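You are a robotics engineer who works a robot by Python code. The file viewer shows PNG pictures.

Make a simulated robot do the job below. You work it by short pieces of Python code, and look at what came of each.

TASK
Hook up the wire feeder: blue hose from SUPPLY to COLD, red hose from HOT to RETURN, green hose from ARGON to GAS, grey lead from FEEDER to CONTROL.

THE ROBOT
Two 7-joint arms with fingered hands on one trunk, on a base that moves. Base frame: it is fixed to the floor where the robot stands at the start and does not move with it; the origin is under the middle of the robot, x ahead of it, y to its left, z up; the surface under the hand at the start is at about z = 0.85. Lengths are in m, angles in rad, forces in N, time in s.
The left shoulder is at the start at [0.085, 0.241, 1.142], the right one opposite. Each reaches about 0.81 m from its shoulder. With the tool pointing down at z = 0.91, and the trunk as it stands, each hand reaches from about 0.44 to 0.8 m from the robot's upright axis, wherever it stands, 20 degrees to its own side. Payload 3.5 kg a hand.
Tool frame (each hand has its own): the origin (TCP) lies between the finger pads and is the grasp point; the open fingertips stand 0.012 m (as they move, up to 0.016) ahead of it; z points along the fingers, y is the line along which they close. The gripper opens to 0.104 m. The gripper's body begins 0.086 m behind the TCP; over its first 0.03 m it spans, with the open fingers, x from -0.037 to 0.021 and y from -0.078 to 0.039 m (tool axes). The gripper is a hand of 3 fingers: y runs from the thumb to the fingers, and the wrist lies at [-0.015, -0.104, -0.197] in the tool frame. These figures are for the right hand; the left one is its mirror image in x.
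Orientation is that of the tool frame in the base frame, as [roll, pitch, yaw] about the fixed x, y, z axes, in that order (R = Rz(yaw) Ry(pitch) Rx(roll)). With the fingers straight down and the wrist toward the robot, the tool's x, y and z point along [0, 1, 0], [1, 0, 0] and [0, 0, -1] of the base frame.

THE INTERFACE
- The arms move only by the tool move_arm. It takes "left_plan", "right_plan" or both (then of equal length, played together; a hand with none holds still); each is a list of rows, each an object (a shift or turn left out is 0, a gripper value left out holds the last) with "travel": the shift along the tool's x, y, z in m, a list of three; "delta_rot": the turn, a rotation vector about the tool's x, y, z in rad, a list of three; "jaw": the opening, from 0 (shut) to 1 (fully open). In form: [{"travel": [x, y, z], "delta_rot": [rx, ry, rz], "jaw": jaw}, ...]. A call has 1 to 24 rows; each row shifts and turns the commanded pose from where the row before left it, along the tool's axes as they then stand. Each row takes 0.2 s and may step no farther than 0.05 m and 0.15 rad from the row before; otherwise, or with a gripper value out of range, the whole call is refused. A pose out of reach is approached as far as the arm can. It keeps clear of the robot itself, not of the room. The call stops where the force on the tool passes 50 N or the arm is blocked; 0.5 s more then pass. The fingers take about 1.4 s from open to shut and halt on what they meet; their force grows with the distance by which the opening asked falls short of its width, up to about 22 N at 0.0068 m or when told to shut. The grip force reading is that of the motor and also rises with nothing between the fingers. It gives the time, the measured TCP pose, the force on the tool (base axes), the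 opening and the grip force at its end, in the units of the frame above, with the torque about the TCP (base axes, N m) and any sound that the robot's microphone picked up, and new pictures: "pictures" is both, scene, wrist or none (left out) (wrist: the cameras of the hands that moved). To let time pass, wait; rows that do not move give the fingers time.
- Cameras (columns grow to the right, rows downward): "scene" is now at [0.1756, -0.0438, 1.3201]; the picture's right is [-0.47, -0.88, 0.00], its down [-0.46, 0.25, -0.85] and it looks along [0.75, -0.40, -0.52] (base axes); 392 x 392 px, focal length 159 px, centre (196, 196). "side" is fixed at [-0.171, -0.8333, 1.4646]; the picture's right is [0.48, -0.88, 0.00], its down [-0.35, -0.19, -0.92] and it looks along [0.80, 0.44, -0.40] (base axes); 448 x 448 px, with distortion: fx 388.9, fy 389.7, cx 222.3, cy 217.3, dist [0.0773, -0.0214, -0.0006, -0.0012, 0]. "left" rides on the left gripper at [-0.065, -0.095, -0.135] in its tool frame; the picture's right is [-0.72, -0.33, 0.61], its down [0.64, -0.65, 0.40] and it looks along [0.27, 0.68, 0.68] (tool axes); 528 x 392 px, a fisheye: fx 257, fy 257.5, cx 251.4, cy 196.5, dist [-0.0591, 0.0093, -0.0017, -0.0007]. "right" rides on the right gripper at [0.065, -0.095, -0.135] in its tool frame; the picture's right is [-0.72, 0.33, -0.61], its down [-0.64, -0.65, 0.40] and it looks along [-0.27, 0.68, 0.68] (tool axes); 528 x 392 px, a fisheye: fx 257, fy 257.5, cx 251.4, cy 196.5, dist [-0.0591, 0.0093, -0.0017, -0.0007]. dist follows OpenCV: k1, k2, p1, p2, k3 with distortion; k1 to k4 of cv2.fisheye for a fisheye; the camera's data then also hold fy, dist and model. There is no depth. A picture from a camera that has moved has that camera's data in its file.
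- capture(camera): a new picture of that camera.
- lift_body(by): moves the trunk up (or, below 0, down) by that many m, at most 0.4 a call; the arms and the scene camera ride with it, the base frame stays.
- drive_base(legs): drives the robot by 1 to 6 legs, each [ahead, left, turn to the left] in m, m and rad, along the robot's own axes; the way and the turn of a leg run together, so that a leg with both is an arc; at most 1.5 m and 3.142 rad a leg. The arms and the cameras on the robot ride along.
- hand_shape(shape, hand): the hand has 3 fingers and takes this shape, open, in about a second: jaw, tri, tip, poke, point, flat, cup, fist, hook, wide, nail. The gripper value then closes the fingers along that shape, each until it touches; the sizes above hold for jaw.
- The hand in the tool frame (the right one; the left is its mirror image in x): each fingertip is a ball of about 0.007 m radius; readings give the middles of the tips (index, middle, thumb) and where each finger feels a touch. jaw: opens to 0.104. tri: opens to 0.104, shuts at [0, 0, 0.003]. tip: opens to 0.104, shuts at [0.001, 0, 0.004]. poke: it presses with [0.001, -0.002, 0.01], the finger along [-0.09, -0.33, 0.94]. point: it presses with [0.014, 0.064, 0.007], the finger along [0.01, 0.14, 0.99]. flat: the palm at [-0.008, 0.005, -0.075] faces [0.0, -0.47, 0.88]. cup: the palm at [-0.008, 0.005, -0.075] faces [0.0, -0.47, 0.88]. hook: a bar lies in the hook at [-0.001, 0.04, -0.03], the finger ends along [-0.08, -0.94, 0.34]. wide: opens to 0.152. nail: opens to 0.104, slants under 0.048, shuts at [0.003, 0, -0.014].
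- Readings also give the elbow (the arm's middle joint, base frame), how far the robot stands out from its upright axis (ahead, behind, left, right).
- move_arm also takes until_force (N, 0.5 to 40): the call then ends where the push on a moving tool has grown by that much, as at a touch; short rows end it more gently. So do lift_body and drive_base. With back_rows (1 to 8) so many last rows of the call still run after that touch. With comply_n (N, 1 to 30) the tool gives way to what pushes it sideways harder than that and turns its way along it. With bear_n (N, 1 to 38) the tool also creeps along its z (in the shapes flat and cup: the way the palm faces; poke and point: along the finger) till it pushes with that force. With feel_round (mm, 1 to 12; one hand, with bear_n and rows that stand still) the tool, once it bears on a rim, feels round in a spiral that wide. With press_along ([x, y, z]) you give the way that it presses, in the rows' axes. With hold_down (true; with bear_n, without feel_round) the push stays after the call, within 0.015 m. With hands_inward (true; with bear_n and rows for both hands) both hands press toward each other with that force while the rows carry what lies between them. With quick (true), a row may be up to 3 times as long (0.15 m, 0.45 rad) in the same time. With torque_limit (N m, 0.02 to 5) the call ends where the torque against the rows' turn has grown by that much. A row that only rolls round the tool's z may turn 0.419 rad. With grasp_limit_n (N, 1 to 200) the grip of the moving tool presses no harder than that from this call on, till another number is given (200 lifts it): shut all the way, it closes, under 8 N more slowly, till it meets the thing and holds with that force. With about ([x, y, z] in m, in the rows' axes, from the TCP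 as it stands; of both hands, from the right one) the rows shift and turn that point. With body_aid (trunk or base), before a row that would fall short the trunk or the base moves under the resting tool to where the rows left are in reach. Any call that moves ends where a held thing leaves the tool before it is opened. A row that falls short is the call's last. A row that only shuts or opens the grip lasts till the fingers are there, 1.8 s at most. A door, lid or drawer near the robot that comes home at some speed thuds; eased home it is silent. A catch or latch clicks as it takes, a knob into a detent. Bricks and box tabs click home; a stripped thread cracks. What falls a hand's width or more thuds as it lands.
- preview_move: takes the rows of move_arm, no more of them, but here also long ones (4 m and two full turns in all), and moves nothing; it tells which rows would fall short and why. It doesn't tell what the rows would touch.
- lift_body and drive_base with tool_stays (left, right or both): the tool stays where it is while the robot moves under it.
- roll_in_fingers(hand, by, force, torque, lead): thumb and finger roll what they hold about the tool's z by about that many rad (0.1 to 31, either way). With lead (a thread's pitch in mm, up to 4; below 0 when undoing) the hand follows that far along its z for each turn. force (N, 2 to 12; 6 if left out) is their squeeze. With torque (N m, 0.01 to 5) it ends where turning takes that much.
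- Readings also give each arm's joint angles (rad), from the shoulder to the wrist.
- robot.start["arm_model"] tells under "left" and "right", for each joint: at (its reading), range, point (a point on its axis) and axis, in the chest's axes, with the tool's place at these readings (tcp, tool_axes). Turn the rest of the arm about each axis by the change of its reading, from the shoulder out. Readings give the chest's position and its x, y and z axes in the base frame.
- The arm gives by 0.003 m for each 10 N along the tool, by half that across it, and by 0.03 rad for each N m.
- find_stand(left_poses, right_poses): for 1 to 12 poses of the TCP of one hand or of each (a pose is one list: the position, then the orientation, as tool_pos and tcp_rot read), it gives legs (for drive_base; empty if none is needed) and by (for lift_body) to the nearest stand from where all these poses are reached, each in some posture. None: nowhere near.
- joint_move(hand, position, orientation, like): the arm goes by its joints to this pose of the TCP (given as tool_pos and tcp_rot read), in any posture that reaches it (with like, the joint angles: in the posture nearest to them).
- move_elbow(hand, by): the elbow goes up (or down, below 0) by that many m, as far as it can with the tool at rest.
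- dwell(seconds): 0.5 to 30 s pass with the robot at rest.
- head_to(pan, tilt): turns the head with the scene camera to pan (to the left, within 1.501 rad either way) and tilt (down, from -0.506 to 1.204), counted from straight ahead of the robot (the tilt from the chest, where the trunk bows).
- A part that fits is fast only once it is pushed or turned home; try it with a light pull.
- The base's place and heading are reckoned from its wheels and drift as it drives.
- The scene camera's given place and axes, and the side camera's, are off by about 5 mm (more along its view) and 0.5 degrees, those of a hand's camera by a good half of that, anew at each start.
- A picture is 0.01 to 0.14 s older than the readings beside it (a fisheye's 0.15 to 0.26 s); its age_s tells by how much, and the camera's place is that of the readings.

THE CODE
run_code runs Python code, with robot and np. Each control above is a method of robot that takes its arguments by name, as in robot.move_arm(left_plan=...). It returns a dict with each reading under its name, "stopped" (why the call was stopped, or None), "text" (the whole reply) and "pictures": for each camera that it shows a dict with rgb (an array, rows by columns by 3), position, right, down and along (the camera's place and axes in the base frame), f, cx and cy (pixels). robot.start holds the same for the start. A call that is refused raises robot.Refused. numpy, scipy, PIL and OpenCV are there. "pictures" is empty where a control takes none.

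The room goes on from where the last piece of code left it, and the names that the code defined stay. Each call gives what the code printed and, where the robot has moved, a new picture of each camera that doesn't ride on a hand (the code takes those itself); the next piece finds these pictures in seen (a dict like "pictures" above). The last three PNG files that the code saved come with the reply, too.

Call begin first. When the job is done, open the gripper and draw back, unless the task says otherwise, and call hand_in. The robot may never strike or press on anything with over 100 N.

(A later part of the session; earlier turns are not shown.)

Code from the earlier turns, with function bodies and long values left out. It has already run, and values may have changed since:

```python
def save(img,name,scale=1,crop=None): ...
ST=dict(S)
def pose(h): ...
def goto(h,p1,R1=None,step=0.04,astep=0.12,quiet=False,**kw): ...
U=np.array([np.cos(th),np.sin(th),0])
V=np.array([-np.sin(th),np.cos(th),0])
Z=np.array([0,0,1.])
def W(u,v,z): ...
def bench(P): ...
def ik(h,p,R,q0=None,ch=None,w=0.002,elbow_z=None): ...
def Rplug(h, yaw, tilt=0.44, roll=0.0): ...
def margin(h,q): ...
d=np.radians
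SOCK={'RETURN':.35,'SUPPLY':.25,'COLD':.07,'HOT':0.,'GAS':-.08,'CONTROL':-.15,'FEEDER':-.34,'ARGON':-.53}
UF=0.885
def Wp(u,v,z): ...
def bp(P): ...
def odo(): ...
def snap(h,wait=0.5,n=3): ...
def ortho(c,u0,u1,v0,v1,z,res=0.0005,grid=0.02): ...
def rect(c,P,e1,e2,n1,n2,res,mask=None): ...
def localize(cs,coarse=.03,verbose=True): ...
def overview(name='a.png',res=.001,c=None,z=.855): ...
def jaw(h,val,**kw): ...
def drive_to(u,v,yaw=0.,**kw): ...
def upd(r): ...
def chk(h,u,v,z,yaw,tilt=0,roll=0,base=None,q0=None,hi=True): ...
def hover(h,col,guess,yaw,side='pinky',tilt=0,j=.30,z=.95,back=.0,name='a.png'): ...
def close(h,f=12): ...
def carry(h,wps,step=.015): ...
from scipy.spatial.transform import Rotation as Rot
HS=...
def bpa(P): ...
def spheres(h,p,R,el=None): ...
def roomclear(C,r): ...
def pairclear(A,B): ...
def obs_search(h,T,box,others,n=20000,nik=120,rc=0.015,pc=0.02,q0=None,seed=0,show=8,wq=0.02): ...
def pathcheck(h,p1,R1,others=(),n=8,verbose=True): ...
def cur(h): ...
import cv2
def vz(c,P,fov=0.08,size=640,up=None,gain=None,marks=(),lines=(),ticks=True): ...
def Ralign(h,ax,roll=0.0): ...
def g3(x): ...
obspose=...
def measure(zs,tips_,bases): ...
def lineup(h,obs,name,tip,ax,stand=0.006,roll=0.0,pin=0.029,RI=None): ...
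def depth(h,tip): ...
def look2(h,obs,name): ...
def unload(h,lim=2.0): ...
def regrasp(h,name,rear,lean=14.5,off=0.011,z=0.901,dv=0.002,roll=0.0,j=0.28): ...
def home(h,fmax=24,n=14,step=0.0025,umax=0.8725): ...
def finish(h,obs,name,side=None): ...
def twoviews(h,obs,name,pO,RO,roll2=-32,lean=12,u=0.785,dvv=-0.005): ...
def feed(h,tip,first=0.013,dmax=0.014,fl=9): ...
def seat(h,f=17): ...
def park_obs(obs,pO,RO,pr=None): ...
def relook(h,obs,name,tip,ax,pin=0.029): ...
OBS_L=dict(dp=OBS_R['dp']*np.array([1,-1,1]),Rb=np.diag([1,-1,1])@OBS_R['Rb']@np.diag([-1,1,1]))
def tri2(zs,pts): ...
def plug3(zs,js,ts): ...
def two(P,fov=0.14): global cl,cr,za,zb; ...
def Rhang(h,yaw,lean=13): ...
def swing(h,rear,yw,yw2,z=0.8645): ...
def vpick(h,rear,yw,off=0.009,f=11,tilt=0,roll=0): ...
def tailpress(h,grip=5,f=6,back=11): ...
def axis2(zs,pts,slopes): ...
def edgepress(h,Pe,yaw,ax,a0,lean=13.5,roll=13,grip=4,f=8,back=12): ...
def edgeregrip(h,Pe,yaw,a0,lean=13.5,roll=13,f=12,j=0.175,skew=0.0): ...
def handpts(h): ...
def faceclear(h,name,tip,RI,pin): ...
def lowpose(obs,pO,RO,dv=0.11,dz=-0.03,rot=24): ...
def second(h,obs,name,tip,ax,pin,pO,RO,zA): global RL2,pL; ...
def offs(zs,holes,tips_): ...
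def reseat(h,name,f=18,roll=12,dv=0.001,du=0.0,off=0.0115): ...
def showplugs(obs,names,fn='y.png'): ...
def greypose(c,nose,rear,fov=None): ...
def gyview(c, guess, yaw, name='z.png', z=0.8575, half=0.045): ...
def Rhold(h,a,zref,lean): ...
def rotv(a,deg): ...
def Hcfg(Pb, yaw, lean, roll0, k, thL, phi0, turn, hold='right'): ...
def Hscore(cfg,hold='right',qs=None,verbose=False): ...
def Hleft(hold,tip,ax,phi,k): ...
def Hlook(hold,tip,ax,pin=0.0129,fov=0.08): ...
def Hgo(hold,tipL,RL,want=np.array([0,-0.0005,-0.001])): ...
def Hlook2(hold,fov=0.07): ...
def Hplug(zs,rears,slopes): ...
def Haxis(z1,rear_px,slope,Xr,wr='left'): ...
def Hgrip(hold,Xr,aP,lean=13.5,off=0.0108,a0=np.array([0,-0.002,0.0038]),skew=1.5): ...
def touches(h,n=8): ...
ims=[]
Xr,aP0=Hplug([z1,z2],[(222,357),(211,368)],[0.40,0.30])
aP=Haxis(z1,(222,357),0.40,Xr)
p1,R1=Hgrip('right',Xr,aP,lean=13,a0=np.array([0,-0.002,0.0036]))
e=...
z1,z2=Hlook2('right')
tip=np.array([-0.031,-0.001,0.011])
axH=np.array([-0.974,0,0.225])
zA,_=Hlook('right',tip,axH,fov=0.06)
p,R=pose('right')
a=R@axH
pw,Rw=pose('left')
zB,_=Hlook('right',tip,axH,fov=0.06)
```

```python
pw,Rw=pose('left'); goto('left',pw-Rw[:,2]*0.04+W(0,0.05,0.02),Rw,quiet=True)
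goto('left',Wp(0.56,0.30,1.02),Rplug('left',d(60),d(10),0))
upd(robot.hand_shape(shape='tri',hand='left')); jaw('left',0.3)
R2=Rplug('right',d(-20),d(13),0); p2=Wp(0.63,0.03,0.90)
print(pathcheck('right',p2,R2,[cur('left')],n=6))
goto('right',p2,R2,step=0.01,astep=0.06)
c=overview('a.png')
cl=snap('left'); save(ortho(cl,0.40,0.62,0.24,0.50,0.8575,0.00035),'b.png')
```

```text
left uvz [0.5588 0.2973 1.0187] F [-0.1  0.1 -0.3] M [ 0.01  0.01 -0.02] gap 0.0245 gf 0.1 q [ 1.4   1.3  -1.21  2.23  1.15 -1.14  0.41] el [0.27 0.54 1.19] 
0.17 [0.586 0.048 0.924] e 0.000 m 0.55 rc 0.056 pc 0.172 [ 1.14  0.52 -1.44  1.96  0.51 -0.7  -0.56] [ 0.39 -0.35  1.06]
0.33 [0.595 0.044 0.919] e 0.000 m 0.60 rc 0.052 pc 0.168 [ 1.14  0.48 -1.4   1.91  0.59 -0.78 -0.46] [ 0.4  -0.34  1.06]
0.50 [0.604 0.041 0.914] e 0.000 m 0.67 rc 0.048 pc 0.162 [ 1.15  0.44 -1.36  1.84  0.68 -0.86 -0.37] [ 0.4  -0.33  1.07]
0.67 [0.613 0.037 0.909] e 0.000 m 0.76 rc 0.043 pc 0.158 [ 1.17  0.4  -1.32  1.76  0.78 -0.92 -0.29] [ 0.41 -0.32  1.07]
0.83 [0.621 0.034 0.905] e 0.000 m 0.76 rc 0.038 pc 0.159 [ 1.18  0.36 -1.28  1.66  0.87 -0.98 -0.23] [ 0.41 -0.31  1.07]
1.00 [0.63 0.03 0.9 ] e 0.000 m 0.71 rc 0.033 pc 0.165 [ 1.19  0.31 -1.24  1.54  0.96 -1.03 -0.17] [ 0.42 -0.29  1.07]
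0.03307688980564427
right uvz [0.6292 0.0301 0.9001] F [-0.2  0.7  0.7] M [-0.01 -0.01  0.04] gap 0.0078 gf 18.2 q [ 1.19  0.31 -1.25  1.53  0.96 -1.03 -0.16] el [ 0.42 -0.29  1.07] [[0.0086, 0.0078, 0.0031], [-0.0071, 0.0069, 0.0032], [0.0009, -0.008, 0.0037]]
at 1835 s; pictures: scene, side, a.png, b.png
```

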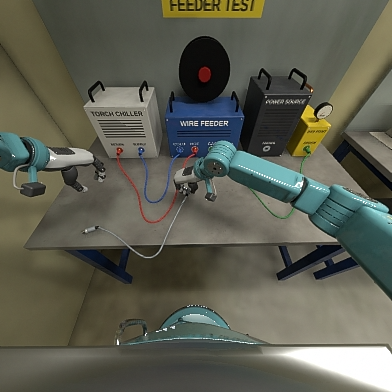

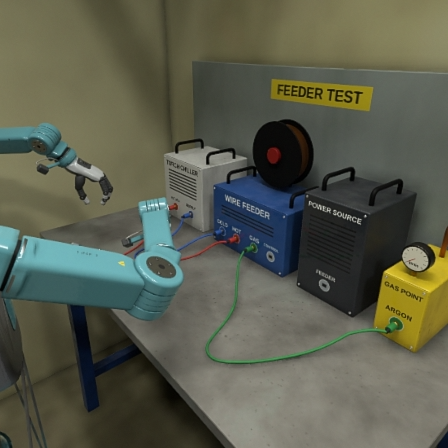

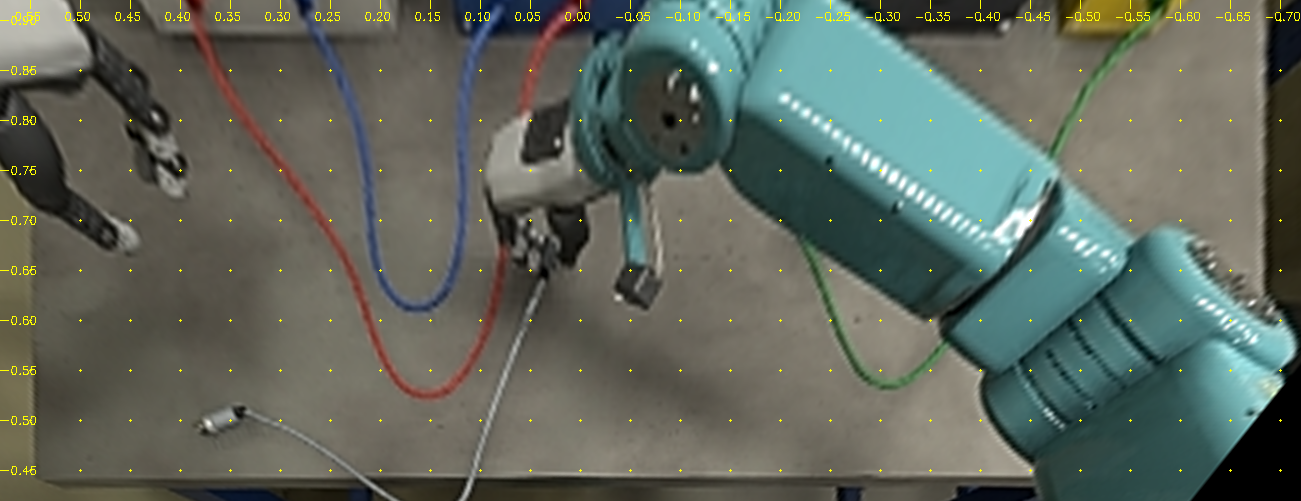

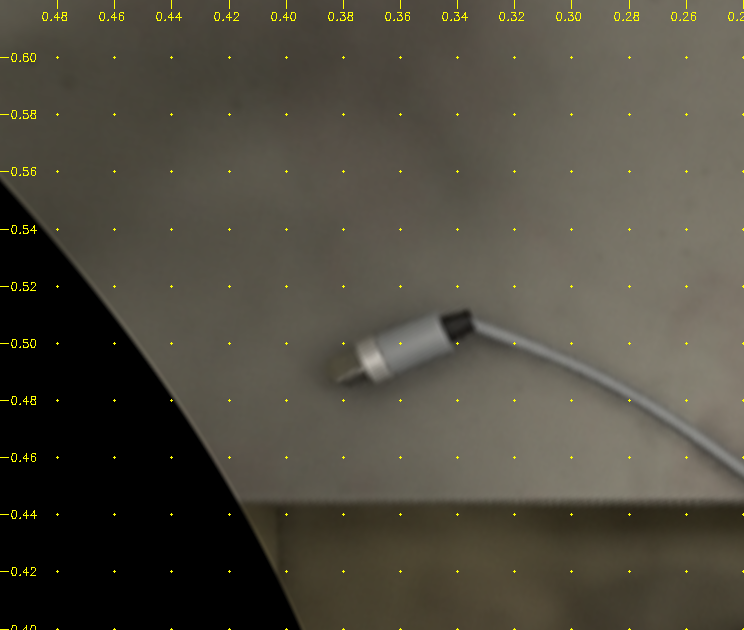

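```python
q=chk('left',0.50,0.355,0.862,113,0,0,q0=np.array(ST['left_joint angles']))
q=chk('left',0.50,0.355,0.862,113,0,0,base=(0.04,0.014),q0=np.array(ST['left_joint angles']))
p=Wp(0.492,0.376,0.90); R=Rplug('left',d(113),0,0)
w=pathcheck('left',p,R,[cur('right')],n=5)
```

```text
left (0.5, 0.355, 0.862, 113) base None q [ 0.95  1.34 -1.37  2.31  0.41 -1.28  1.63] err 0.000 0.000 marg 0.20 el [0.24 0.54 1.15]
left (0.5, 0.355, 0.862, 113) base (0.04, 0.014) q [ 1.64  2.07 -2.55  2.16  0.03 -0.9   1.99] err 0.000 0.000 marg 0.02 el [0.28 0.48 1.26]
0.20 [0.546 0.313 0.995] e 0.000 m 0.21 rc 0.128 pc 0.182 [ 1.33  1.36 -1.24  2.3   1.   -1.14  0.66] [0.25 0.54 1.18]
0.40 [0.532 0.329 0.971] e 0.000 m 0.17 rc 0.105 pc 0.202 [ 1.26  1.41 -1.27  2.35  0.85 -1.15  0.9 ] [0.24 0.55 1.18]
0.60 [0.519 0.344 0.947] e 0.000 m 0.14 rc 0.081 pc 0.221 [ 1.19  1.44 -1.31  2.38  0.72 -1.17  1.13] [0.23 0.55 1.18]
0.80 [0.505 0.36  0.924] e 0.000 m 0.13 rc 0.057 pc 0.233 [ 1.13  1.46 -1.35  2.39  0.62 -1.21  1.35] [0.22 0.55 1.18]
1.00 [0.492 0.376 0.9  ] e 0.000 m 0.13 rc 0.033 pc 0.231 [ 1.07  1.47 -1.39  2.38  0.53 -1.25  1.56] [0.22 0.55 1.18]
at 1835 s; pictures: none, as the robot has not moved
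```

```python
drive_to(0.03,0.04,tool_stays='right')
p=Wp(0.492,0.376,0.90); R=Rplug('left',d(110),0,0)
w=pathcheck('left',p,R,[cur('right')],n=3)
c,_=hover('left','grey',(0.50,0.358),111,z=0.90,back=0.015)
im,top=gyview(c,(0.505,0.344),113)
```

```text
Traceback (most recent call last):
  File "code225", line 1, in <module>
    drive_to(0.03,0.04,tool_stays='right')
    ~~~~~~~~^^^^^^^^^^^^^^^^^^^^^^^^^^^^^^
  File "code28", line 6, in drive_to
    r=upd(robot.drive_base(legs=[[float(x) for x in l] for l in legs],**kw));brief(r);print('base',odo());return r
          ~~~~~~~~~~~~~~~~^^^^^^^^^^^^^^^^^^^^^^^^^^^^^^^^^^^^^^^^^^^^^^^^^
Refused: -44.604 is not a number from -3.14159 to 3.14159
at 1835 s; pictures: none, as the robot has not moved
```

```python
import types,builtins,dis
def gl(code):
    s={i.argval for i in dis.get_instructions(code) if i.opname=='LOAD_GLOBAL'}
    for k in code.co_consts:
        if isinstance(k,types.CodeType): s|=gl(k)
    return s
use={}
for n,f in list(globals().items()):
    if isinstance(f,types.FunctionType) and f.__globals__ is globals():
        for g in gl(f.__code__):
            v=globals().get(g)
            if g in globals() and not callable(v) and not isinstance(v,types.ModuleType): use.setdefault(g,[]).append(n)
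for g,l in sorted(use.items()): print(g,l[:6])
print(odo())
```

```text
AM ['fk_chest', 'ik', 'margin']
BOX ['roomclear', 'faceclear']
Bm ['bench']
CAL ['resid']
CAMP ['lookposes', 'jpath', 'reported', 'truecam', 'obs_search', 'lowpose']
CAMR ['lookposes']
CAMR_N ['reported', 'truecam']
CAX ['pxdir']
CZ ['chk']
FM ['addlm']
FW ['chk']
HE ['fixcam']
HS ['spheres']
LM ['addlm', 'findlm', 'lmP', 'localize']
MASK ['rect', 'findplug', 'findhose']
O ['setframe', 'Wp', 'bp', 'localize']
OBS ['resid', 'resid2']
PIT ['chk']
QN ['lookposes']
QW ['chk']
RES ['fmpix']
RL2 ['second']
S ['brief', 'lookposes', '_brief']
SK ['sockP']
SOCK ['localize', 'sockcirc', 'obspose', 'lineup', 'look2', 'regrasp']
ST ['upd', 'pose', 'brief', 'chest', 'ik', 'snap']
U ['W', 'Rplug', 'ortho', 'front', 'setframe', 'ncc_z']
UF ['setframe', 'findlm', 'lmP', 'localize', 'sockcirc', 'obspose']
V ['W', 'Rplug', 'ortho', 'front', 'setframe', 'ncc_z']
XS ['overview']
Z ['W', 'Rplug', 'front', 'zoom', 'zoomm', 'setframe']
Z3 ['home', 'seat', 'reseat']
c ['pxp']
cl ['two']
cr ['two']
ctr ['pxp']
pL ['second']
res ['pxp']
robot ['goto', 'prev', 'cap', 'jm', '_snap', 'jaw']
th ['odo', 'setframe', 'localize', 'chest_at']
views ['addview']
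za ['two']
zb ['two']
[ 0.0961  0.0136 44.604 ]
at 1835 s; pictures: none, as the robot has not moved
```

```python
th=float(np.arctan2(U[1],U[0])); print(th,odo())
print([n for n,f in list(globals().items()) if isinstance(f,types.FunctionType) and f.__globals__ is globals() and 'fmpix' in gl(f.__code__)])
```

```text
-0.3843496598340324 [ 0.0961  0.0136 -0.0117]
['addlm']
at 1835 s; pictures: none, as the robot has not moved
```

```python
drive_to(0.03,0.04,tool_stays='right')
p=Wp(0.492,0.376,0.90); R=Rplug('left',d(110),0,0)
w=pathcheck('left',p,R,[cur('right')],n=3)
c,_=hover('left','grey',(0.50,0.358),111,z=0.90,back=0.015)
im,top=gyview(c,(0.505,0.344),113)
```

```text
left uvz [0.495  0.3213 1.0191] F [ 0.5 -0.5 -0.9] M [-0.01 -0.   -0.04] gap 0.0324 gf 0.0 q [ 1.4   1.3  -1.21  2.23  1.14 -1.14  0.41] el [0.21 0.56 1.19] 
right uvz [0.6306 0.0284 0.8995] F [-0.8  0.  -0.6] M [-0.02  0.02  0.02] gap 0.0077 gf 17.7 q [ 1.25  0.25 -1.19  1.21  1.14 -0.97 -0.46] el [ 0.36 -0.25  1.09] [[0.009, 0.0062, 0.0043], [-0.0077, 0.0071, 0.0043], [0.0003, -0.008, 0.0043]]
base [ 0.0297  0.0428 -0.0147]
0.33 [0.494 0.34  0.979] e 0.000 m 0.26 rc 0.113 pc 0.222 [ 1.29  1.31 -1.25  2.25  0.91 -1.16  0.78] [0.2  0.56 1.18]
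0.67 [0.493 0.358 0.94 ] e 0.000 m 0.28 rc 0.073 pc 0.243 [ 1.19  1.3  -1.28  2.24  0.73 -1.21  1.12] [0.2  0.56 1.16]
1.00 [0.492 0.376 0.9  ] e 0.000 m 0.34 rc 0.033 pc 0.239 [ 1.1   1.26 -1.31  2.18  0.6  -1.28  1.43] [0.2  0.56 1.15]
left uvz [0.4875 0.3928 0.9013] F [ 1.1  0.4 -0.8] M [-0.    0.01 -0.01] gap 0.0324 gf 0.1 q [ 1.08  1.31 -1.29  2.18  0.61 -1.25  1.42] el [0.19 0.57 1.15]
at 1840 s; pictures: scene, side, z.png
```

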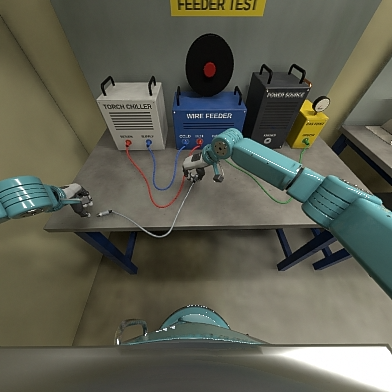

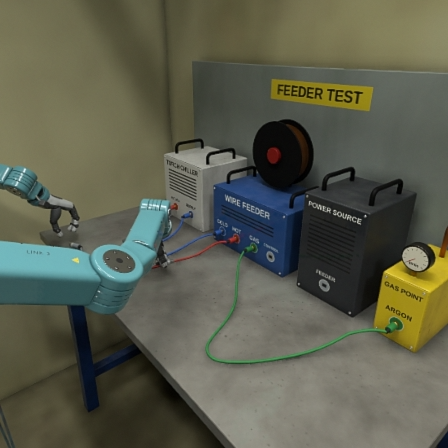

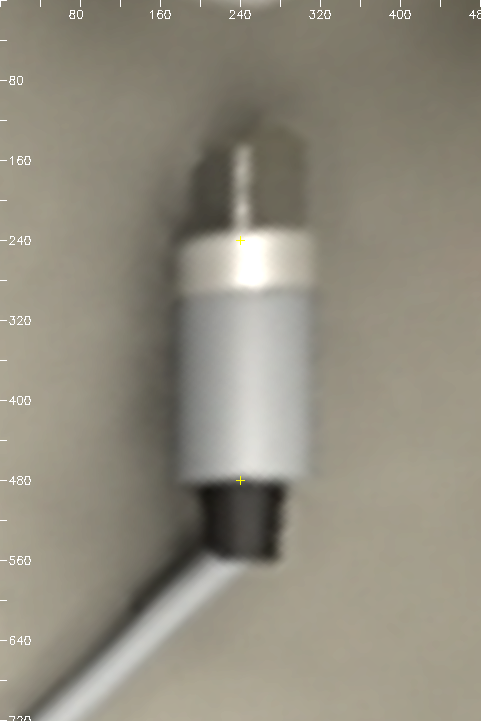

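```python
rear=top(243,481)[:2]; print(rear)
vpick('left',rear,112.3,off=0.011,f=13)
close('left',15); touches('left',3)
carry('left',[(0.53,0.35,0.895,95),(0.58,0.30,0.91,65),(0.61,0.27,0.92,45)])
c=overview('a.png')
```

```text
[0.5054 0.344 ]
left uvz [0.5045 0.3555 0.8616] F [0.8 0.3 2.1] M [-0.04  0.01 -0.01] gap 0.0325 gf 0.0 q [ 1.06  1.13 -1.35  2.08  0.5  -1.31  1.52] el [0.23 0.54 1.12] [[-0.0119, 0.0245, 0.0121], None, [-0.0039, -0.0269, 0.0117]]
STOPPED stopped in row 7 (left hand): the force on the tool changed by as much as was asked; the commanded pose now li
want [0.5021 0.3546 0.8615]
left uvz [0.5041 0.3538 0.8629] F [-0.7 -0.4  3.8] M [-0.05  0.04  0.  ] gap 0.0097 gf 11.8 q [ 1.06  1.12 -1.35  2.09  0.5  -1.31  1.52] el [0.23 0.54 1.12] [[-0.009, 0.0035, 0.0053], [0.0085, 0.0058, 0.0052], [-0.0024, -0.0167, 0.0094]]
left uvz [0.5036 0.3546 0.8714] F [ 0.1 -0.4  0.2] M [ 0.   -0.01  0.  ] gap 0.0109 gf 12.9 q [ 1.07  1.13 -1.34  2.1   0.52 -1.33  1.51] el [0.23 0.54 1.12] [[-0.0076, 0.0047, 0.0048], [0.0096, 0.0067, 0.0044], [-0.0001, -0.0094, 0.0038]]
  tips [[-0.0073, 0.0102, 0.0047], [0.0082, 0.0119, 0.0039], [0.0005, -0.0146, 0.0026]]
left uvz [0.5035 0.3547 0.8714] F [-0.3 -0.2 -0.1] M [-0.01 -0.01  0.  ] gap 0.0106 gf 15.4 q [ 1.07  1.14 -1.34  2.1   0.52 -1.33  1.51] el [0.23 0.54 1.12] [[-0.0084, 0.0041, 0.0039], [0.009, 0.0069, 0.004], [0.0003, -0.0101, 0.0036]]
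tips [[-0.0088, 0.0098, 0.004], [0.0096, 0.0121, 0.0032], [0.0005, -0.0146, 0.0026]]
touch-tip [[-0.0003, -0.0047, 0.0], [-0.0006, -0.0056, 0.0007], [-0.0005, 0.0048, 0.0013]]
left uvz [0.5305 0.3494 0.8958] F [-0.3  0.2 -0.4] M [-0.01 -0.01 -0.02] gap 0.0106 gf 15.0 q [ 1.14  1.17 -1.31  2.03  0.69 -1.1   1.13] el [0.22 0.55 1.14] [[-0.0095, 0.0049, 0.0043], [0.0086, 0.0068, 0.0038], [0.0, -0.0099, 0.004]]
left uvz [0.5806 0.2966 0.9118] F [-0.1 -0.1 -0.2] M [ 0.02 -0.03 -0.01] gap 0.0106 gf 15.0 q [ 1.29  1.03 -1.36  1.77  1.09 -0.86  0.41] el [0.27 0.52 1.14] [[-0.009, 0.0054, 0.0042], [0.0089, 0.0071, 0.0033], [0.0007, -0.0103, 0.0047]]
left uvz [0.6097 0.2724 0.918 ] F [-0.2  0.   0.7] M [-0.01 -0.01  0.03] gap 0.0106 gf 14.9 q [ 1.34  0.87 -1.33  1.49  1.49 -0.89 -0.23] el [0.31 0.49 1.14] [[-0.0086, 0.0056, 0.0044], [0.0089, 0.007, 0.0036], [-0.0001, -0.0101, 0.0044]]
at 1856 s; pictures: scene, side, a.png
```

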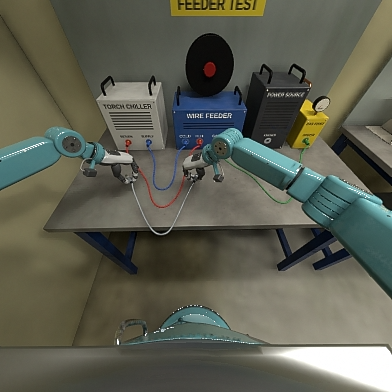

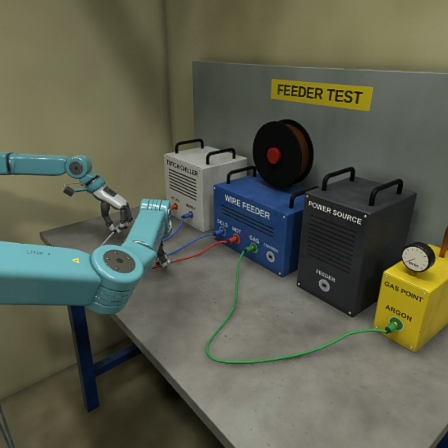

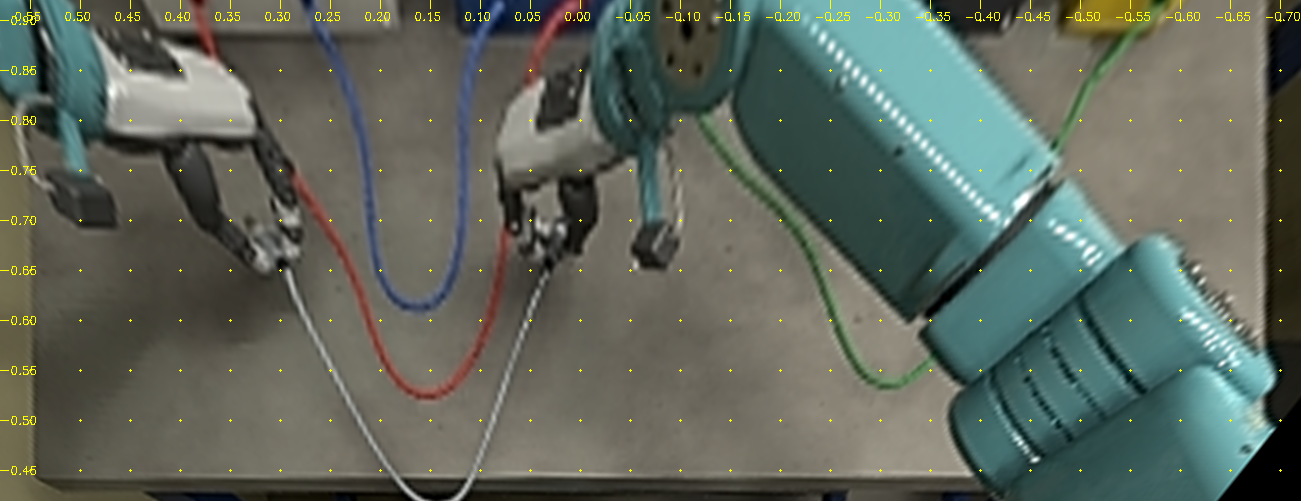

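```python
carry('right',[(0.61,0.0,0.955,-20,13)])
carry('left',[(0.61,0.26,0.955,40,10)])
drive_to(0.03,-0.26)
c=overview('a.png')
```

```text
right uvz [0.6094 0.001  0.9558] F [ 0.2 -0.7 -0.1] M [ 0.   -0.01 -0.02] gap 0.0076 gf 18.1 q [ 1.3   0.38 -1.14  1.44  1.17 -1.09 -0.38] el [ 0.36 -0.29  1.11] [[0.0093, 0.0074, 0.0043], [-0.0081, 0.0074, 0.0049], [0.0008, -0.0078, 0.0044]]
left uvz [0.6097 0.2619 0.9563] F [-0.4 -0.5 -0.6] M [-0.02  0.    0.01] gap 0.0099 gf 14.7 q [ 1.43  0.9  -1.38  1.65  1.32 -0.91 -0.15] el [0.3  0.5  1.16] [[-0.0093, 0.005, 0.0039], [0.0099, 0.0065, 0.0037], [0.0005, -0.0095, 0.0043]]
left uvz [ 0.6111 -0.0382  0.9559] F [ 0.6  0.4 -0.3] M [-0.03 -0.03 -0.01] gap 0.0101 gf 15.0 q [ 1.43  0.9  -1.38  1.65  1.32 -0.91 -0.15] el [0.31 0.2  1.16] [[-0.0081, 0.0045, 0.0038], [0.0102, 0.0072, 0.0034], [0.0002, -0.01, 0.0045]]
right uvz [ 0.6127 -0.3007  0.9542] F [ 0.5  0.4 -0.5] M [-0.02  0.01  0.  ] gap 0.0079 gf 18.3 q [ 1.3   0.38 -1.15  1.44  1.17 -1.1  -0.37] el [ 0.36 -0.59  1.11] [[0.0078, 0.0081, 0.004], [-0.0084, 0.0071, 0.0041], [0.0011, -0.0088, 0.0041]]
base [ 0.0305 -0.2573 -0.0177]
at 1861 s; pictures: scene, side, a.png
```

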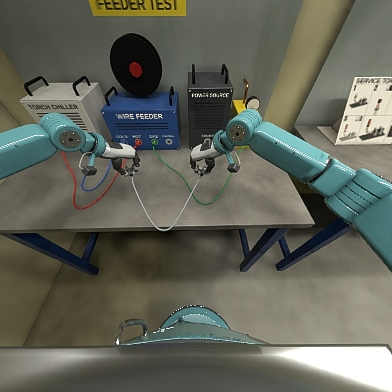

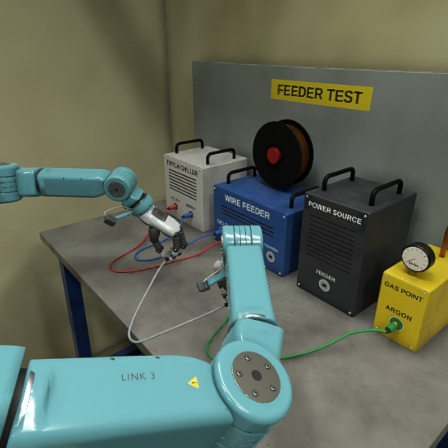

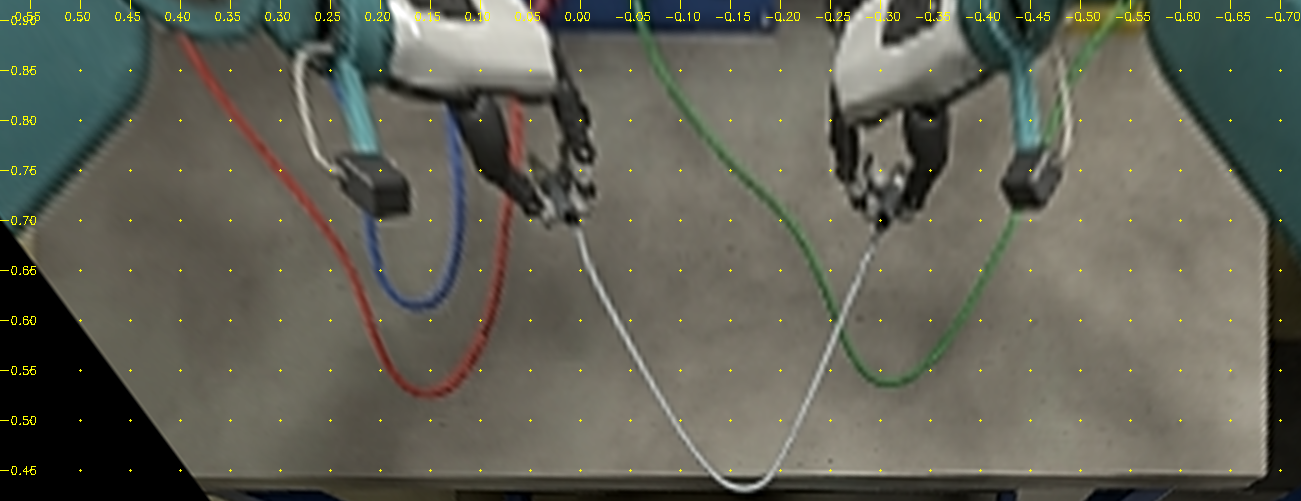

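```python
drive_to(0.145,-0.26)
drive_to(0.273,-0.26,tool_stays='both')
carry('right',[(0.745,-0.335,0.93,-5,14)])
carry('left',[(0.73,-0.10,0.95,15,14)])
cl=snap('left'); cr=snap('right'); localize([cl,cr])
save(np.hstack([cl['rgb'],cr['rgb']]),'b.png',1.4); print(odo())
```

```text
left uvz [ 0.7256 -0.0408  0.9559] F [-0.4 -0.1 -2.2] M [ 0.01  0.01 -0.03] gap 0.0102 gf 15.2 q [ 1.43  0.9  -1.38  1.65  1.32 -0.91 -0.15] el [0.42 0.19 1.16] [[-0.008, 0.005, 0.004], [0.0107, 0.0067, 0.0045], [-0.0001, -0.0105, 0.0041]]
right uvz [ 0.7273 -0.3016  0.9542] F [ 0.1  0.2 -0.4] M [-0.01 -0.03  0.01] gap 0.0079 gf 18.1 q [ 1.3   0.38 -1.15  1.44  1.17 -1.1  -0.37] el [ 0.48 -0.59  1.11] [[0.0079, 0.0078, 0.0036], [-0.0079, 0.0068, 0.0042], [0.0009, -0.008, 0.0035]]
base [ 0.144  -0.2626 -0.0137]
left uvz [ 0.724  -0.0392  0.957 ] F [ 0.  -0.5 -0.2] M [ 0.01 -0.01  0.01] gap 0.0103 gf 15.2 q [ 1.33  1.2  -1.36  2.22  1.09 -0.94  0.2 ] el [0.47 0.25 1.16] [[-0.0085, 0.0043, 0.0039], [0.0078, 0.0076, 0.0037], [0.0013, -0.0101, 0.004]]
right uvz [ 0.7244 -0.3004  0.9549] F [-0.   0.5 -0.4] M [ 0.02 -0.02 -0.01] gap 0.0064 gf 17.7 q [ 1.17  0.58 -1.16  2.05  0.96 -1.22  0.03] el [ 0.57 -0.64  1.08] [[0.0093, 0.0089, 0.0031], [-0.009, 0.0073, 0.0052], [0.0011, -0.0072, 0.0042]]
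base [ 0.2711 -0.2601 -0.0117]
right uvz [ 0.7473 -0.3343  0.9291] F [ 0.3  0.  -0.1] M [-0.    0.03 -0.03] gap 0.0065 gf 17.9 q [ 1.15  0.67 -1.16  1.9   1.25 -1.06 -0.48] el [ 0.56 -0.67  1.09] [[0.0108, 0.0088, 0.004], [-0.0077, 0.0088, 0.0043], [0.0005, -0.0071, 0.0046]]
left uvz [ 0.7313 -0.0997  0.949 ] F [-0.6 -0.2  0.1] M [ 0.04  0.01 -0.02] gap 0.0103 gf 15.1 q [ 1.35  1.02 -1.38  2.11  1.29 -0.89 -0.28] el [0.52 0.22 1.15] [[-0.0072, 0.0041, 0.0034], [0.0086, 0.007, 0.0046], [0.0015, -0.0097, 0.0041]]
loc n 5 shift [0.0009 0.0043] dyaw 0.0056 med px 0.12 sd [0.0004 0.0014 0.006 ]
loc n 8 shift [-0.0007  0.0003] dyaw 0.0028 med px 0.18 sd [0.0003 0.0003 0.0025]
[ 0.2706 -0.2596 -0.02  ]
at 1871 s; pictures: scene, side, b.png
```

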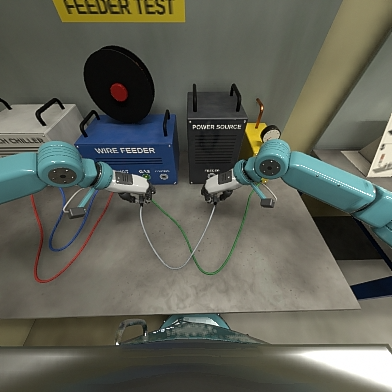

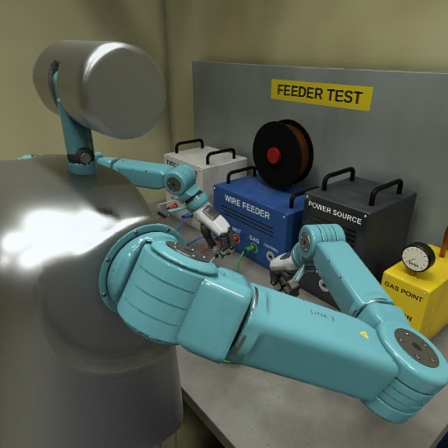

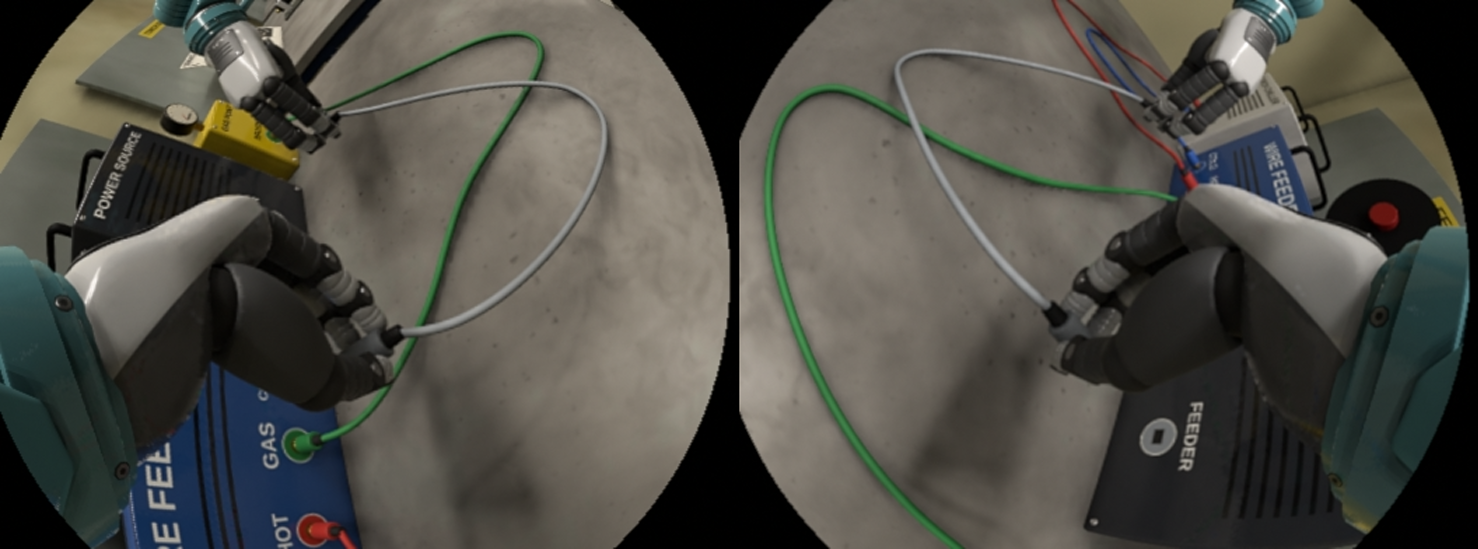

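```python
def slotview(c,name,half=0.02,res_=0.0001):
    n=int(2*half/res_)+1; im,ok=rect(c,Wp(UF,SOCK[name],0.9),-V,-Z,n,n,res_); im=np.clip(im.astype(float)*min(3,220/np.percentile(im,99)),0,255).astype(np.uint8).copy()
    for t in range(0,n,50): cv2.line(im,(t,0),(t,8),(255,255,0),1); cv2.line(im,(0,t),(8,t),(255,255,0),1)
    return im
save(slotview(cr,'FEEDER'),'y.png',1.5)
HS0=HS.copy(); HS=np.vstack([HS0,[-0.022,0,0.005,0.013]])
pO,RO=obspose('FEEDER',OBS_L); print(bp(pO))
def st(h,p,R):
    q,e,ea,el,wr=ik(h,p,R,q0=np.array(ST[h+'_joint angles'])); return spheres(h,p,R,el),e,margin(h,q)
B,e,m=st('left',pO,RO); print('obs',e,m,roomclear(*B))
for u_,z_,ro in ((0.795,0.9,0),(0.795,0.935,32),(0.83,0.905,10),(0.865,0.905,10)):
    A,e,m=st('right',Wp(u_,-0.335,z_),Rplug('right',0,d(13),d(ro))); print(u_,ro,'pair %.3f'%pairclear(A,B),'e %.4f m %.2f'%(e,m))
touches('right',3)
```

```text
[ 0.7503 -0.2396  0.9249]
obs 2.5807633426322562e-05 0.6068673542976755 0.03250557635411383
0.795 0 pair 0.022 e 0.0000 m 0.94
0.795 32 pair 0.047 e 0.0000 m 0.96
0.83 10 pair 0.052 e 0.0000 m 0.90
0.865 10 pair 0.070 e 0.0000 m 0.79
tips [[0.0099, 0.0125, 0.0052], [-0.0082, 0.0122, 0.0041], [0.0013, -0.0118, 0.0027]]
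touch-tip [[0.0005, -0.0041, -0.0011], [-0.0002, -0.0042, 0.0011], [-0.0002, 0.0044, 0.0014]]
at 1872 s; pictures: scene, side, y.png
```

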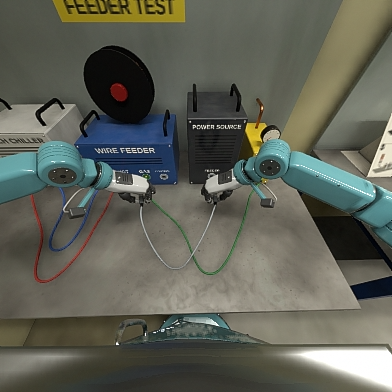

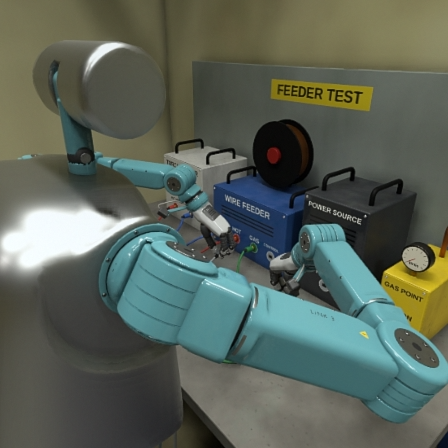

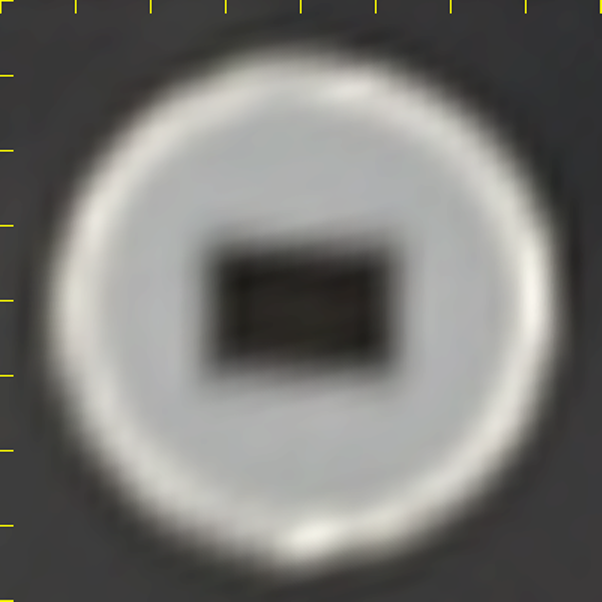

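```python
def edgeroll(z,p1_,p2_,ax,h='right'):
    # direction of a pin edge (square to ax) in the tool frame, and the hand roll that levels it
    o,r1=z['toray'](*p1_); o,r2=z['toray'](*p2_); n=z['tp'][1].T@np.cross(r1,r2); l=np.cross(n,ax); l/=np.linalg.norm(l)
    if l[1]<0: l=-l
    lw=bench(Ralign(h,ax,0.0)@l); ang=np.degrees(np.arctan(lw[2]/lw[1])); print('edge',l.round(3),'level roll %.1f'%-ang); return -ang
zAold=zA
edgeroll(zAold,(203,218),(301,207),axH); edgeroll(zAold,(215,257),(300,248),axH); edgeroll(zAold,(240,330),(318,320),axH)
z1,z2=twoviews('right','left','FEEDER',pO,RO,u=0.795,lean=13)
```

```text
edge [0.07  0.95  0.305] level roll 18.2
edge [0.071 0.949 0.307] level roll 18.4
edge [0.064 0.959 0.276] level roll 16.5
right uvz [ 0.795  -0.3333  0.9006] F [ 0.2  0.1 -0.9] M [0.03 0.01 0.  ] gap 0.0064 gf 17.8 q [ 1.17  0.55 -1.16  1.57  1.4  -1.05 -0.82] el [ 0.57 -0.64  1.08] [[0.0099, 0.0082, 0.0044], [-0.0079, 0.0084, 0.0051], [0.0013, -0.0071, 0.0042]]
path 0.06534252325449344
left uvz [ 0.7206 -0.2094  1.0055] F [ 0.6 -0.9 -0.7] M [ 0.02  0.03 -0.02] gap 0.0106 gf 15.7 q [ 1.47  0.55 -1.26  1.7   1.61 -1.63  2.11] el [0.61 0.11 1.16] [[-0.0096, 0.006, 0.0042], [0.0091, 0.007, 0.004], [0.0001, -0.0105, 0.0045]]
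left uvz [ 0.7487 -0.2401  0.9243] F [ 0.7  0.3 -0.7] M [ 0.03 -0.01  0.04] gap 0.0107 gf 14.8 q [ 1.36  0.41 -1.33  1.48  1.47 -1.5   2.  ] el [0.62 0.07 1.12] [[-0.0091, 0.0048, 0.0042], [0.0088, 0.0072, 0.0044], [-0.0001, -0.0101, 0.0042]]
loc n 4 shift [0.0003 0.0003] dyaw -0.0074 med px 0.16 sd [0.0003 0.0002 0.0022]
loc n 7 shift [-0.     -0.0001] dyaw 0.0048 med px 0.15 sd [0.0002 0.0002 0.0018]
right uvz [ 0.7932 -0.3358  0.9355] F [ 0.1 -0.1 -0.2] M [ 0.01 -0.04  0.01] gap 0.0071 gf 18.3 q [ 0.88  0.62 -0.84  1.5   1.96 -0.91 -1.34] el [ 0.52 -0.66  1.03] [[0.0093, 0.0076, 0.0041], [-0.0072, 0.0071, 0.0042], [0.0012, -0.0083, 0.0042]]
at 1885 s; pictures: scene, side, z.png
```

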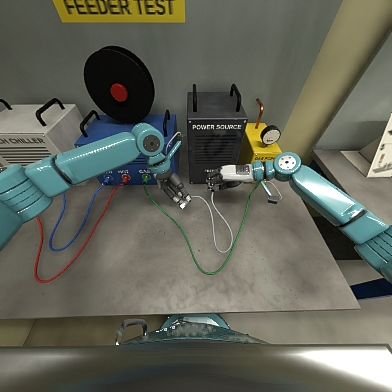

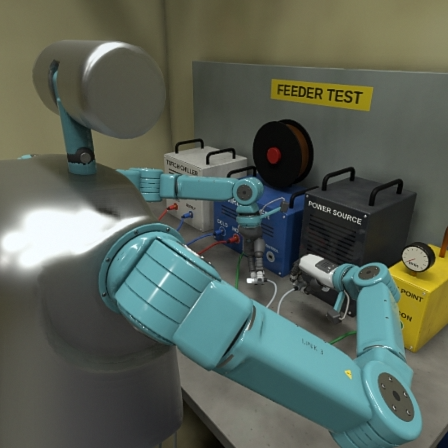

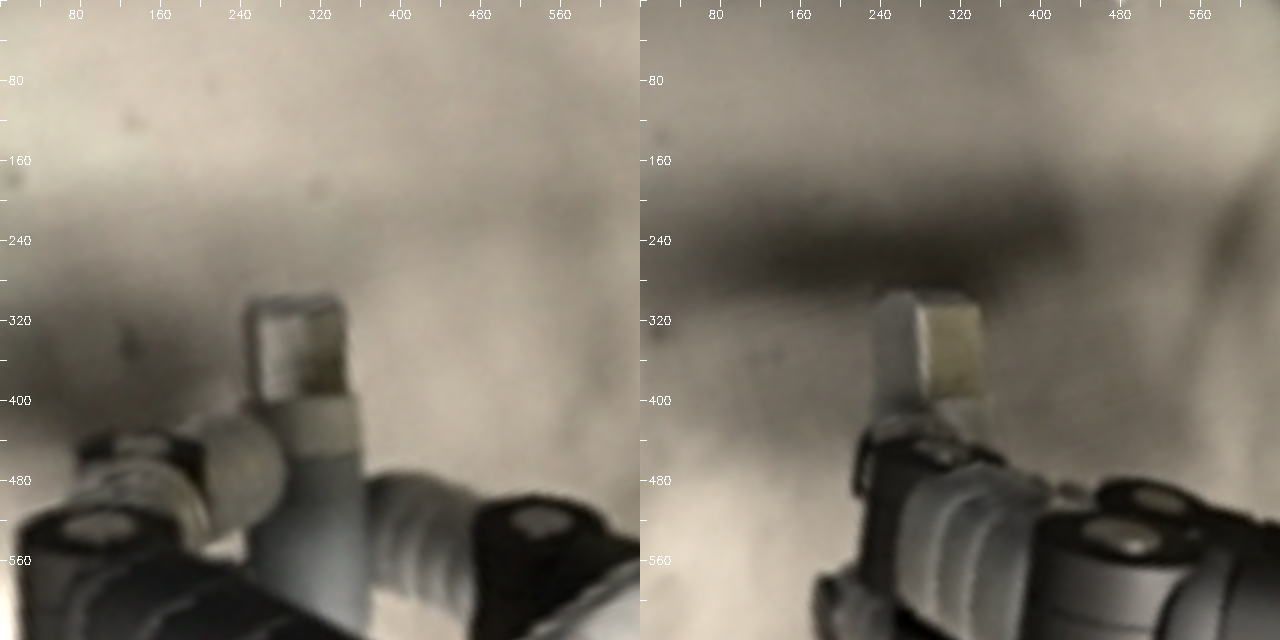

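```python
tip,ax0=measure([z1,z2],[(294,298),(285,293)],[(299,398),(289,400)])
ax=axis2([z1,z2],[(299,398),(289,400)],[-0.05,-0.04])
def azim(z,tip,ax):
    p,R=z['tp']; v_=R.T@(np.array(z['c']['position'])-p)-tip; v_-=ax*(v_@ax); up=np.array([0,0,-1.]); up-=ax*(up@ax); up/=np.linalg.norm(up); y=np.array([0,1.,0]); y-=ax*(y@ax)+up*(y@up); y/=np.linalg.norm(y)
    return np.degrees(np.arctan2(v_@y,v_@up))
print('azimuths',azim(z1,tip,ax),azim(z2,tip,ax))
for ro in (18,):
    RI=Ralign('right',ax,d(ro)); faceclear('right','FEEDER',tip,RI,0.0129)
print('rear from TCP',(tip-ax*(0.0129+0.030)).round(4))
```

```text
tip [-0.0271  0.0016  0.0127] [np.float64(0.33), np.float64(0.33)] base [-0.0144  0.001   0.0096] [np.float64(0.05), np.float64(0.05)] len 0.0131 yaw/pitch [ 2.7 13.7]
axis yaw/pitch [ 2.7 13.8]
azimuths 26.372328270085514 63.477137132729695
face clearance [(np.float64(-0.0005), array([ 0.886, -0.332,  0.909])), (np.float64(0.0007), array([ 0.884, -0.33 ,  0.93 ])), (np.float64(0.0018), array([ 0.883, -0.432,  1.019]))]
rear from TCP [ 0.0145 -0.0004  0.0024]
at 1885 s; pictures: none, as the robot has not moved
```

```python
best=[]
for (u_,v_,yaw_,lean_) in ((0.70,-0.29,10,70),(0.72,-0.29,15,75)):
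    pH=Wp(u_,v_,0.945); RH=Rplug('right',d(yaw_),d(lean_),d(-10))
    A,e,m=st('right',pH,RH); print(e,m,roomclear(*A))
    axw=RH@ax; T=bp(pH+RH@tip); C=T+bench(axw)*0.115; print(T,C)
    rs=obs_search('left',T,(C[0]-0.02,C[0]+0.03,C[1]-0.015,C[1]+0.03,C[2]-0.03,C[2]+0.03),[A],n=20000,nik=60,pc=0.012,show=4)
    if rs: best.append((pH,RH,rs))
```

```text
3.699916000219801e-05 0.1652173291732293 0.01857856727743379
[ 0.7199 -0.2812  0.9655] [ 0.7791 -0.2486  1.0586]
cands 1568
0 D 0.112 cam [ 0.764 -0.257  1.065] tcp [ 0.67  -0.187  0.931] (366, 120) q [ 1.37  0.29 -1.38  1.26  1.66 -1.88  1.16] m 0.12 rc 0.033 pc 0.025 el [0.63 0.04 1.12]
1 D 0.126 cam [ 0.786 -0.249  1.069] tcp [ 0.718 -0.222  0.907] (356, 300) q [ 1.37  0.43 -1.41  1.6   1.4  -1.57  1.98] m 0.44 rc 0.027 pc 0.017 el [0.62 0.08 1.12]
2 D 0.124 cam [ 0.769 -0.254  1.076] tcp [ 0.696 -0.194  0.925] (396, 280) q [ 1.46  0.4  -1.47  1.69  1.42 -1.78  2.23] m 0.22 rc 0.048 pc 0.017 el [0.63 0.07 1.14]
3 D 0.127 cam [ 0.769 -0.249  1.078] tcp [ 0.743 -0.231  0.904] (356, 300) q [ 1.36  0.47 -1.42  1.65  1.26 -1.38  1.76] m 0.62 rc 0.025 pc 0.024 el [0.61 0.09 1.12]
3.306730107583153e-05 0.25827284839909925 0.027000840929157666
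[ 0.7372 -0.2797  0.9673] [ 0.7848 -0.2434  1.0654]
cands 1644
0 D 0.086 cam [ 0.769 -0.245  1.04 ] tcp [ 0.64  -0.195  0.927] (436, 140) q [ 1.34  0.39 -1.39  1.47  1.74 -1.87  1.86] m 0.14 rc 0.034 pc 0.018 el [0.62 0.06 1.11]
1 D 0.094 cam [ 0.773 -0.232  1.04 ] tcp [ 0.651 -0.191  0.918] (436, 140) q [ 1.3   0.42 -1.36  1.44  1.72 -1.8   1.65] m 0.21 rc 0.020 pc 0.023 el [0.61 0.07 1.1 ]
2 D 0.097 cam [ 0.775 -0.244  1.049] tcp [ 0.689 -0.197  0.901] (416, 200) q [ 1.35  0.42 -1.41  1.49  1.54 -1.67  1.64] m 0.34 rc 0.015 pc 0.019 el [0.62 0.07 1.12]
3 D 0.107 cam [ 0.77  -0.242  1.062] tcp [ 0.707 -0.191  0.904] (416, 200) q [ 1.39  0.44 -1.43  1.54  1.46 -1.62  1.6 ] m 0.38 rc 0.023 pc 0.029 el [0.62 0.08 1.13]
at 1885 s; pictures: none, as the robot has not moved
```

```python
pH,RH,rs=best[1]; o=rs[1]
pre=o['p']+W(0.0,0.06,0.06)
w=pathcheck('left',pre,o['R'],[cur('right')],verbose=False); print(w); assert w>0.015
goto('left',pre,o['R'],step=0.02,astep=0.08,quiet=True)
w=pathcheck('right',pH,RH,[cur('left')],verbose=False); print(w); assert w>0.015
goto('right',pH,RH,step=0.012,astep=0.06)
w=pathcheck('left',o['p'],o['R'],[cur('right')],n=4,verbose=False); print(w); assert w>0.012
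goto('left',o['p'],o['R'],step=0.015)
def endon(h,obs,tip,ax,fov=0.03):
    c=snap(obs,n=6); ch=snap(h); p,R=ch['ttool']; a=R@ax
    RIw=Ralign(h,ax,0.0); up=R@(RIw.T@Z); lf=R@(RIw.T@V)      # what would be world up / left at roll 0
    n=601; im,ok=rect(c,p+R@tip,lf,-up,n,n,fov/(n-1)); im=np.clip(im.astype(float)*min(3,230/np.percentile(im,99)),0,255).astype(np.uint8).copy()
    for t in range(0,n,50):
        cv2.line(im,(t,0),(t,7),(255,255,0),1); cv2.line(im,(0,t),(7,t),(255,255,0),1)
        if t%100==0 and t: cv2.putText(im,str(t),(t-12,20),0,0.4,(255,255,0),1); cv2.putText(im,str(t),(9,t+4),0,0.4,(255,255,0),1)
    v_=np.array(c['position'])-(p+R@tip); print('off axis %.1f deg'%np.degrees(np.arccos(v_@a/np.linalg.norm(v_)))); save(im,'z.png'); return im
imE=endon('right','left',tip,ax)
```

```text
0.04057856186499674
0.056074991414649555
right uvz [ 0.7228 -0.2904  0.9454] F [-1.1  0.4 -0.3] M [0.03 0.   0.  ] gap 0.0071 gf 18.9 q [ 0.49  0.66 -0.96  2.26  0.27 -0.64 -1.11] el [ 0.44 -0.67  0.98] [[0.0094, 0.0075, 0.0043], [-0.0086, 0.006, 0.0058], [0.0004, -0.0081, 0.0049]]
0.020274754679651452
left uvz [ 0.6507 -0.1887  0.9172] F [-0.4 -0.1  1.1] M [ 0.01 -0.02 -0.01] gap 0.0102 gf 15.0 q [ 1.39  0.44 -1.49  1.45  1.81 -1.71  1.63] el [0.61 0.08 1.13] [[-0.0086, 0.0052, 0.0041], [0.009, 0.0068, 0.0039], [0.0008, -0.0103, 0.0041]]
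off axis 15.8 deg
at 1895 s; pictures: scene, side, z.png
```

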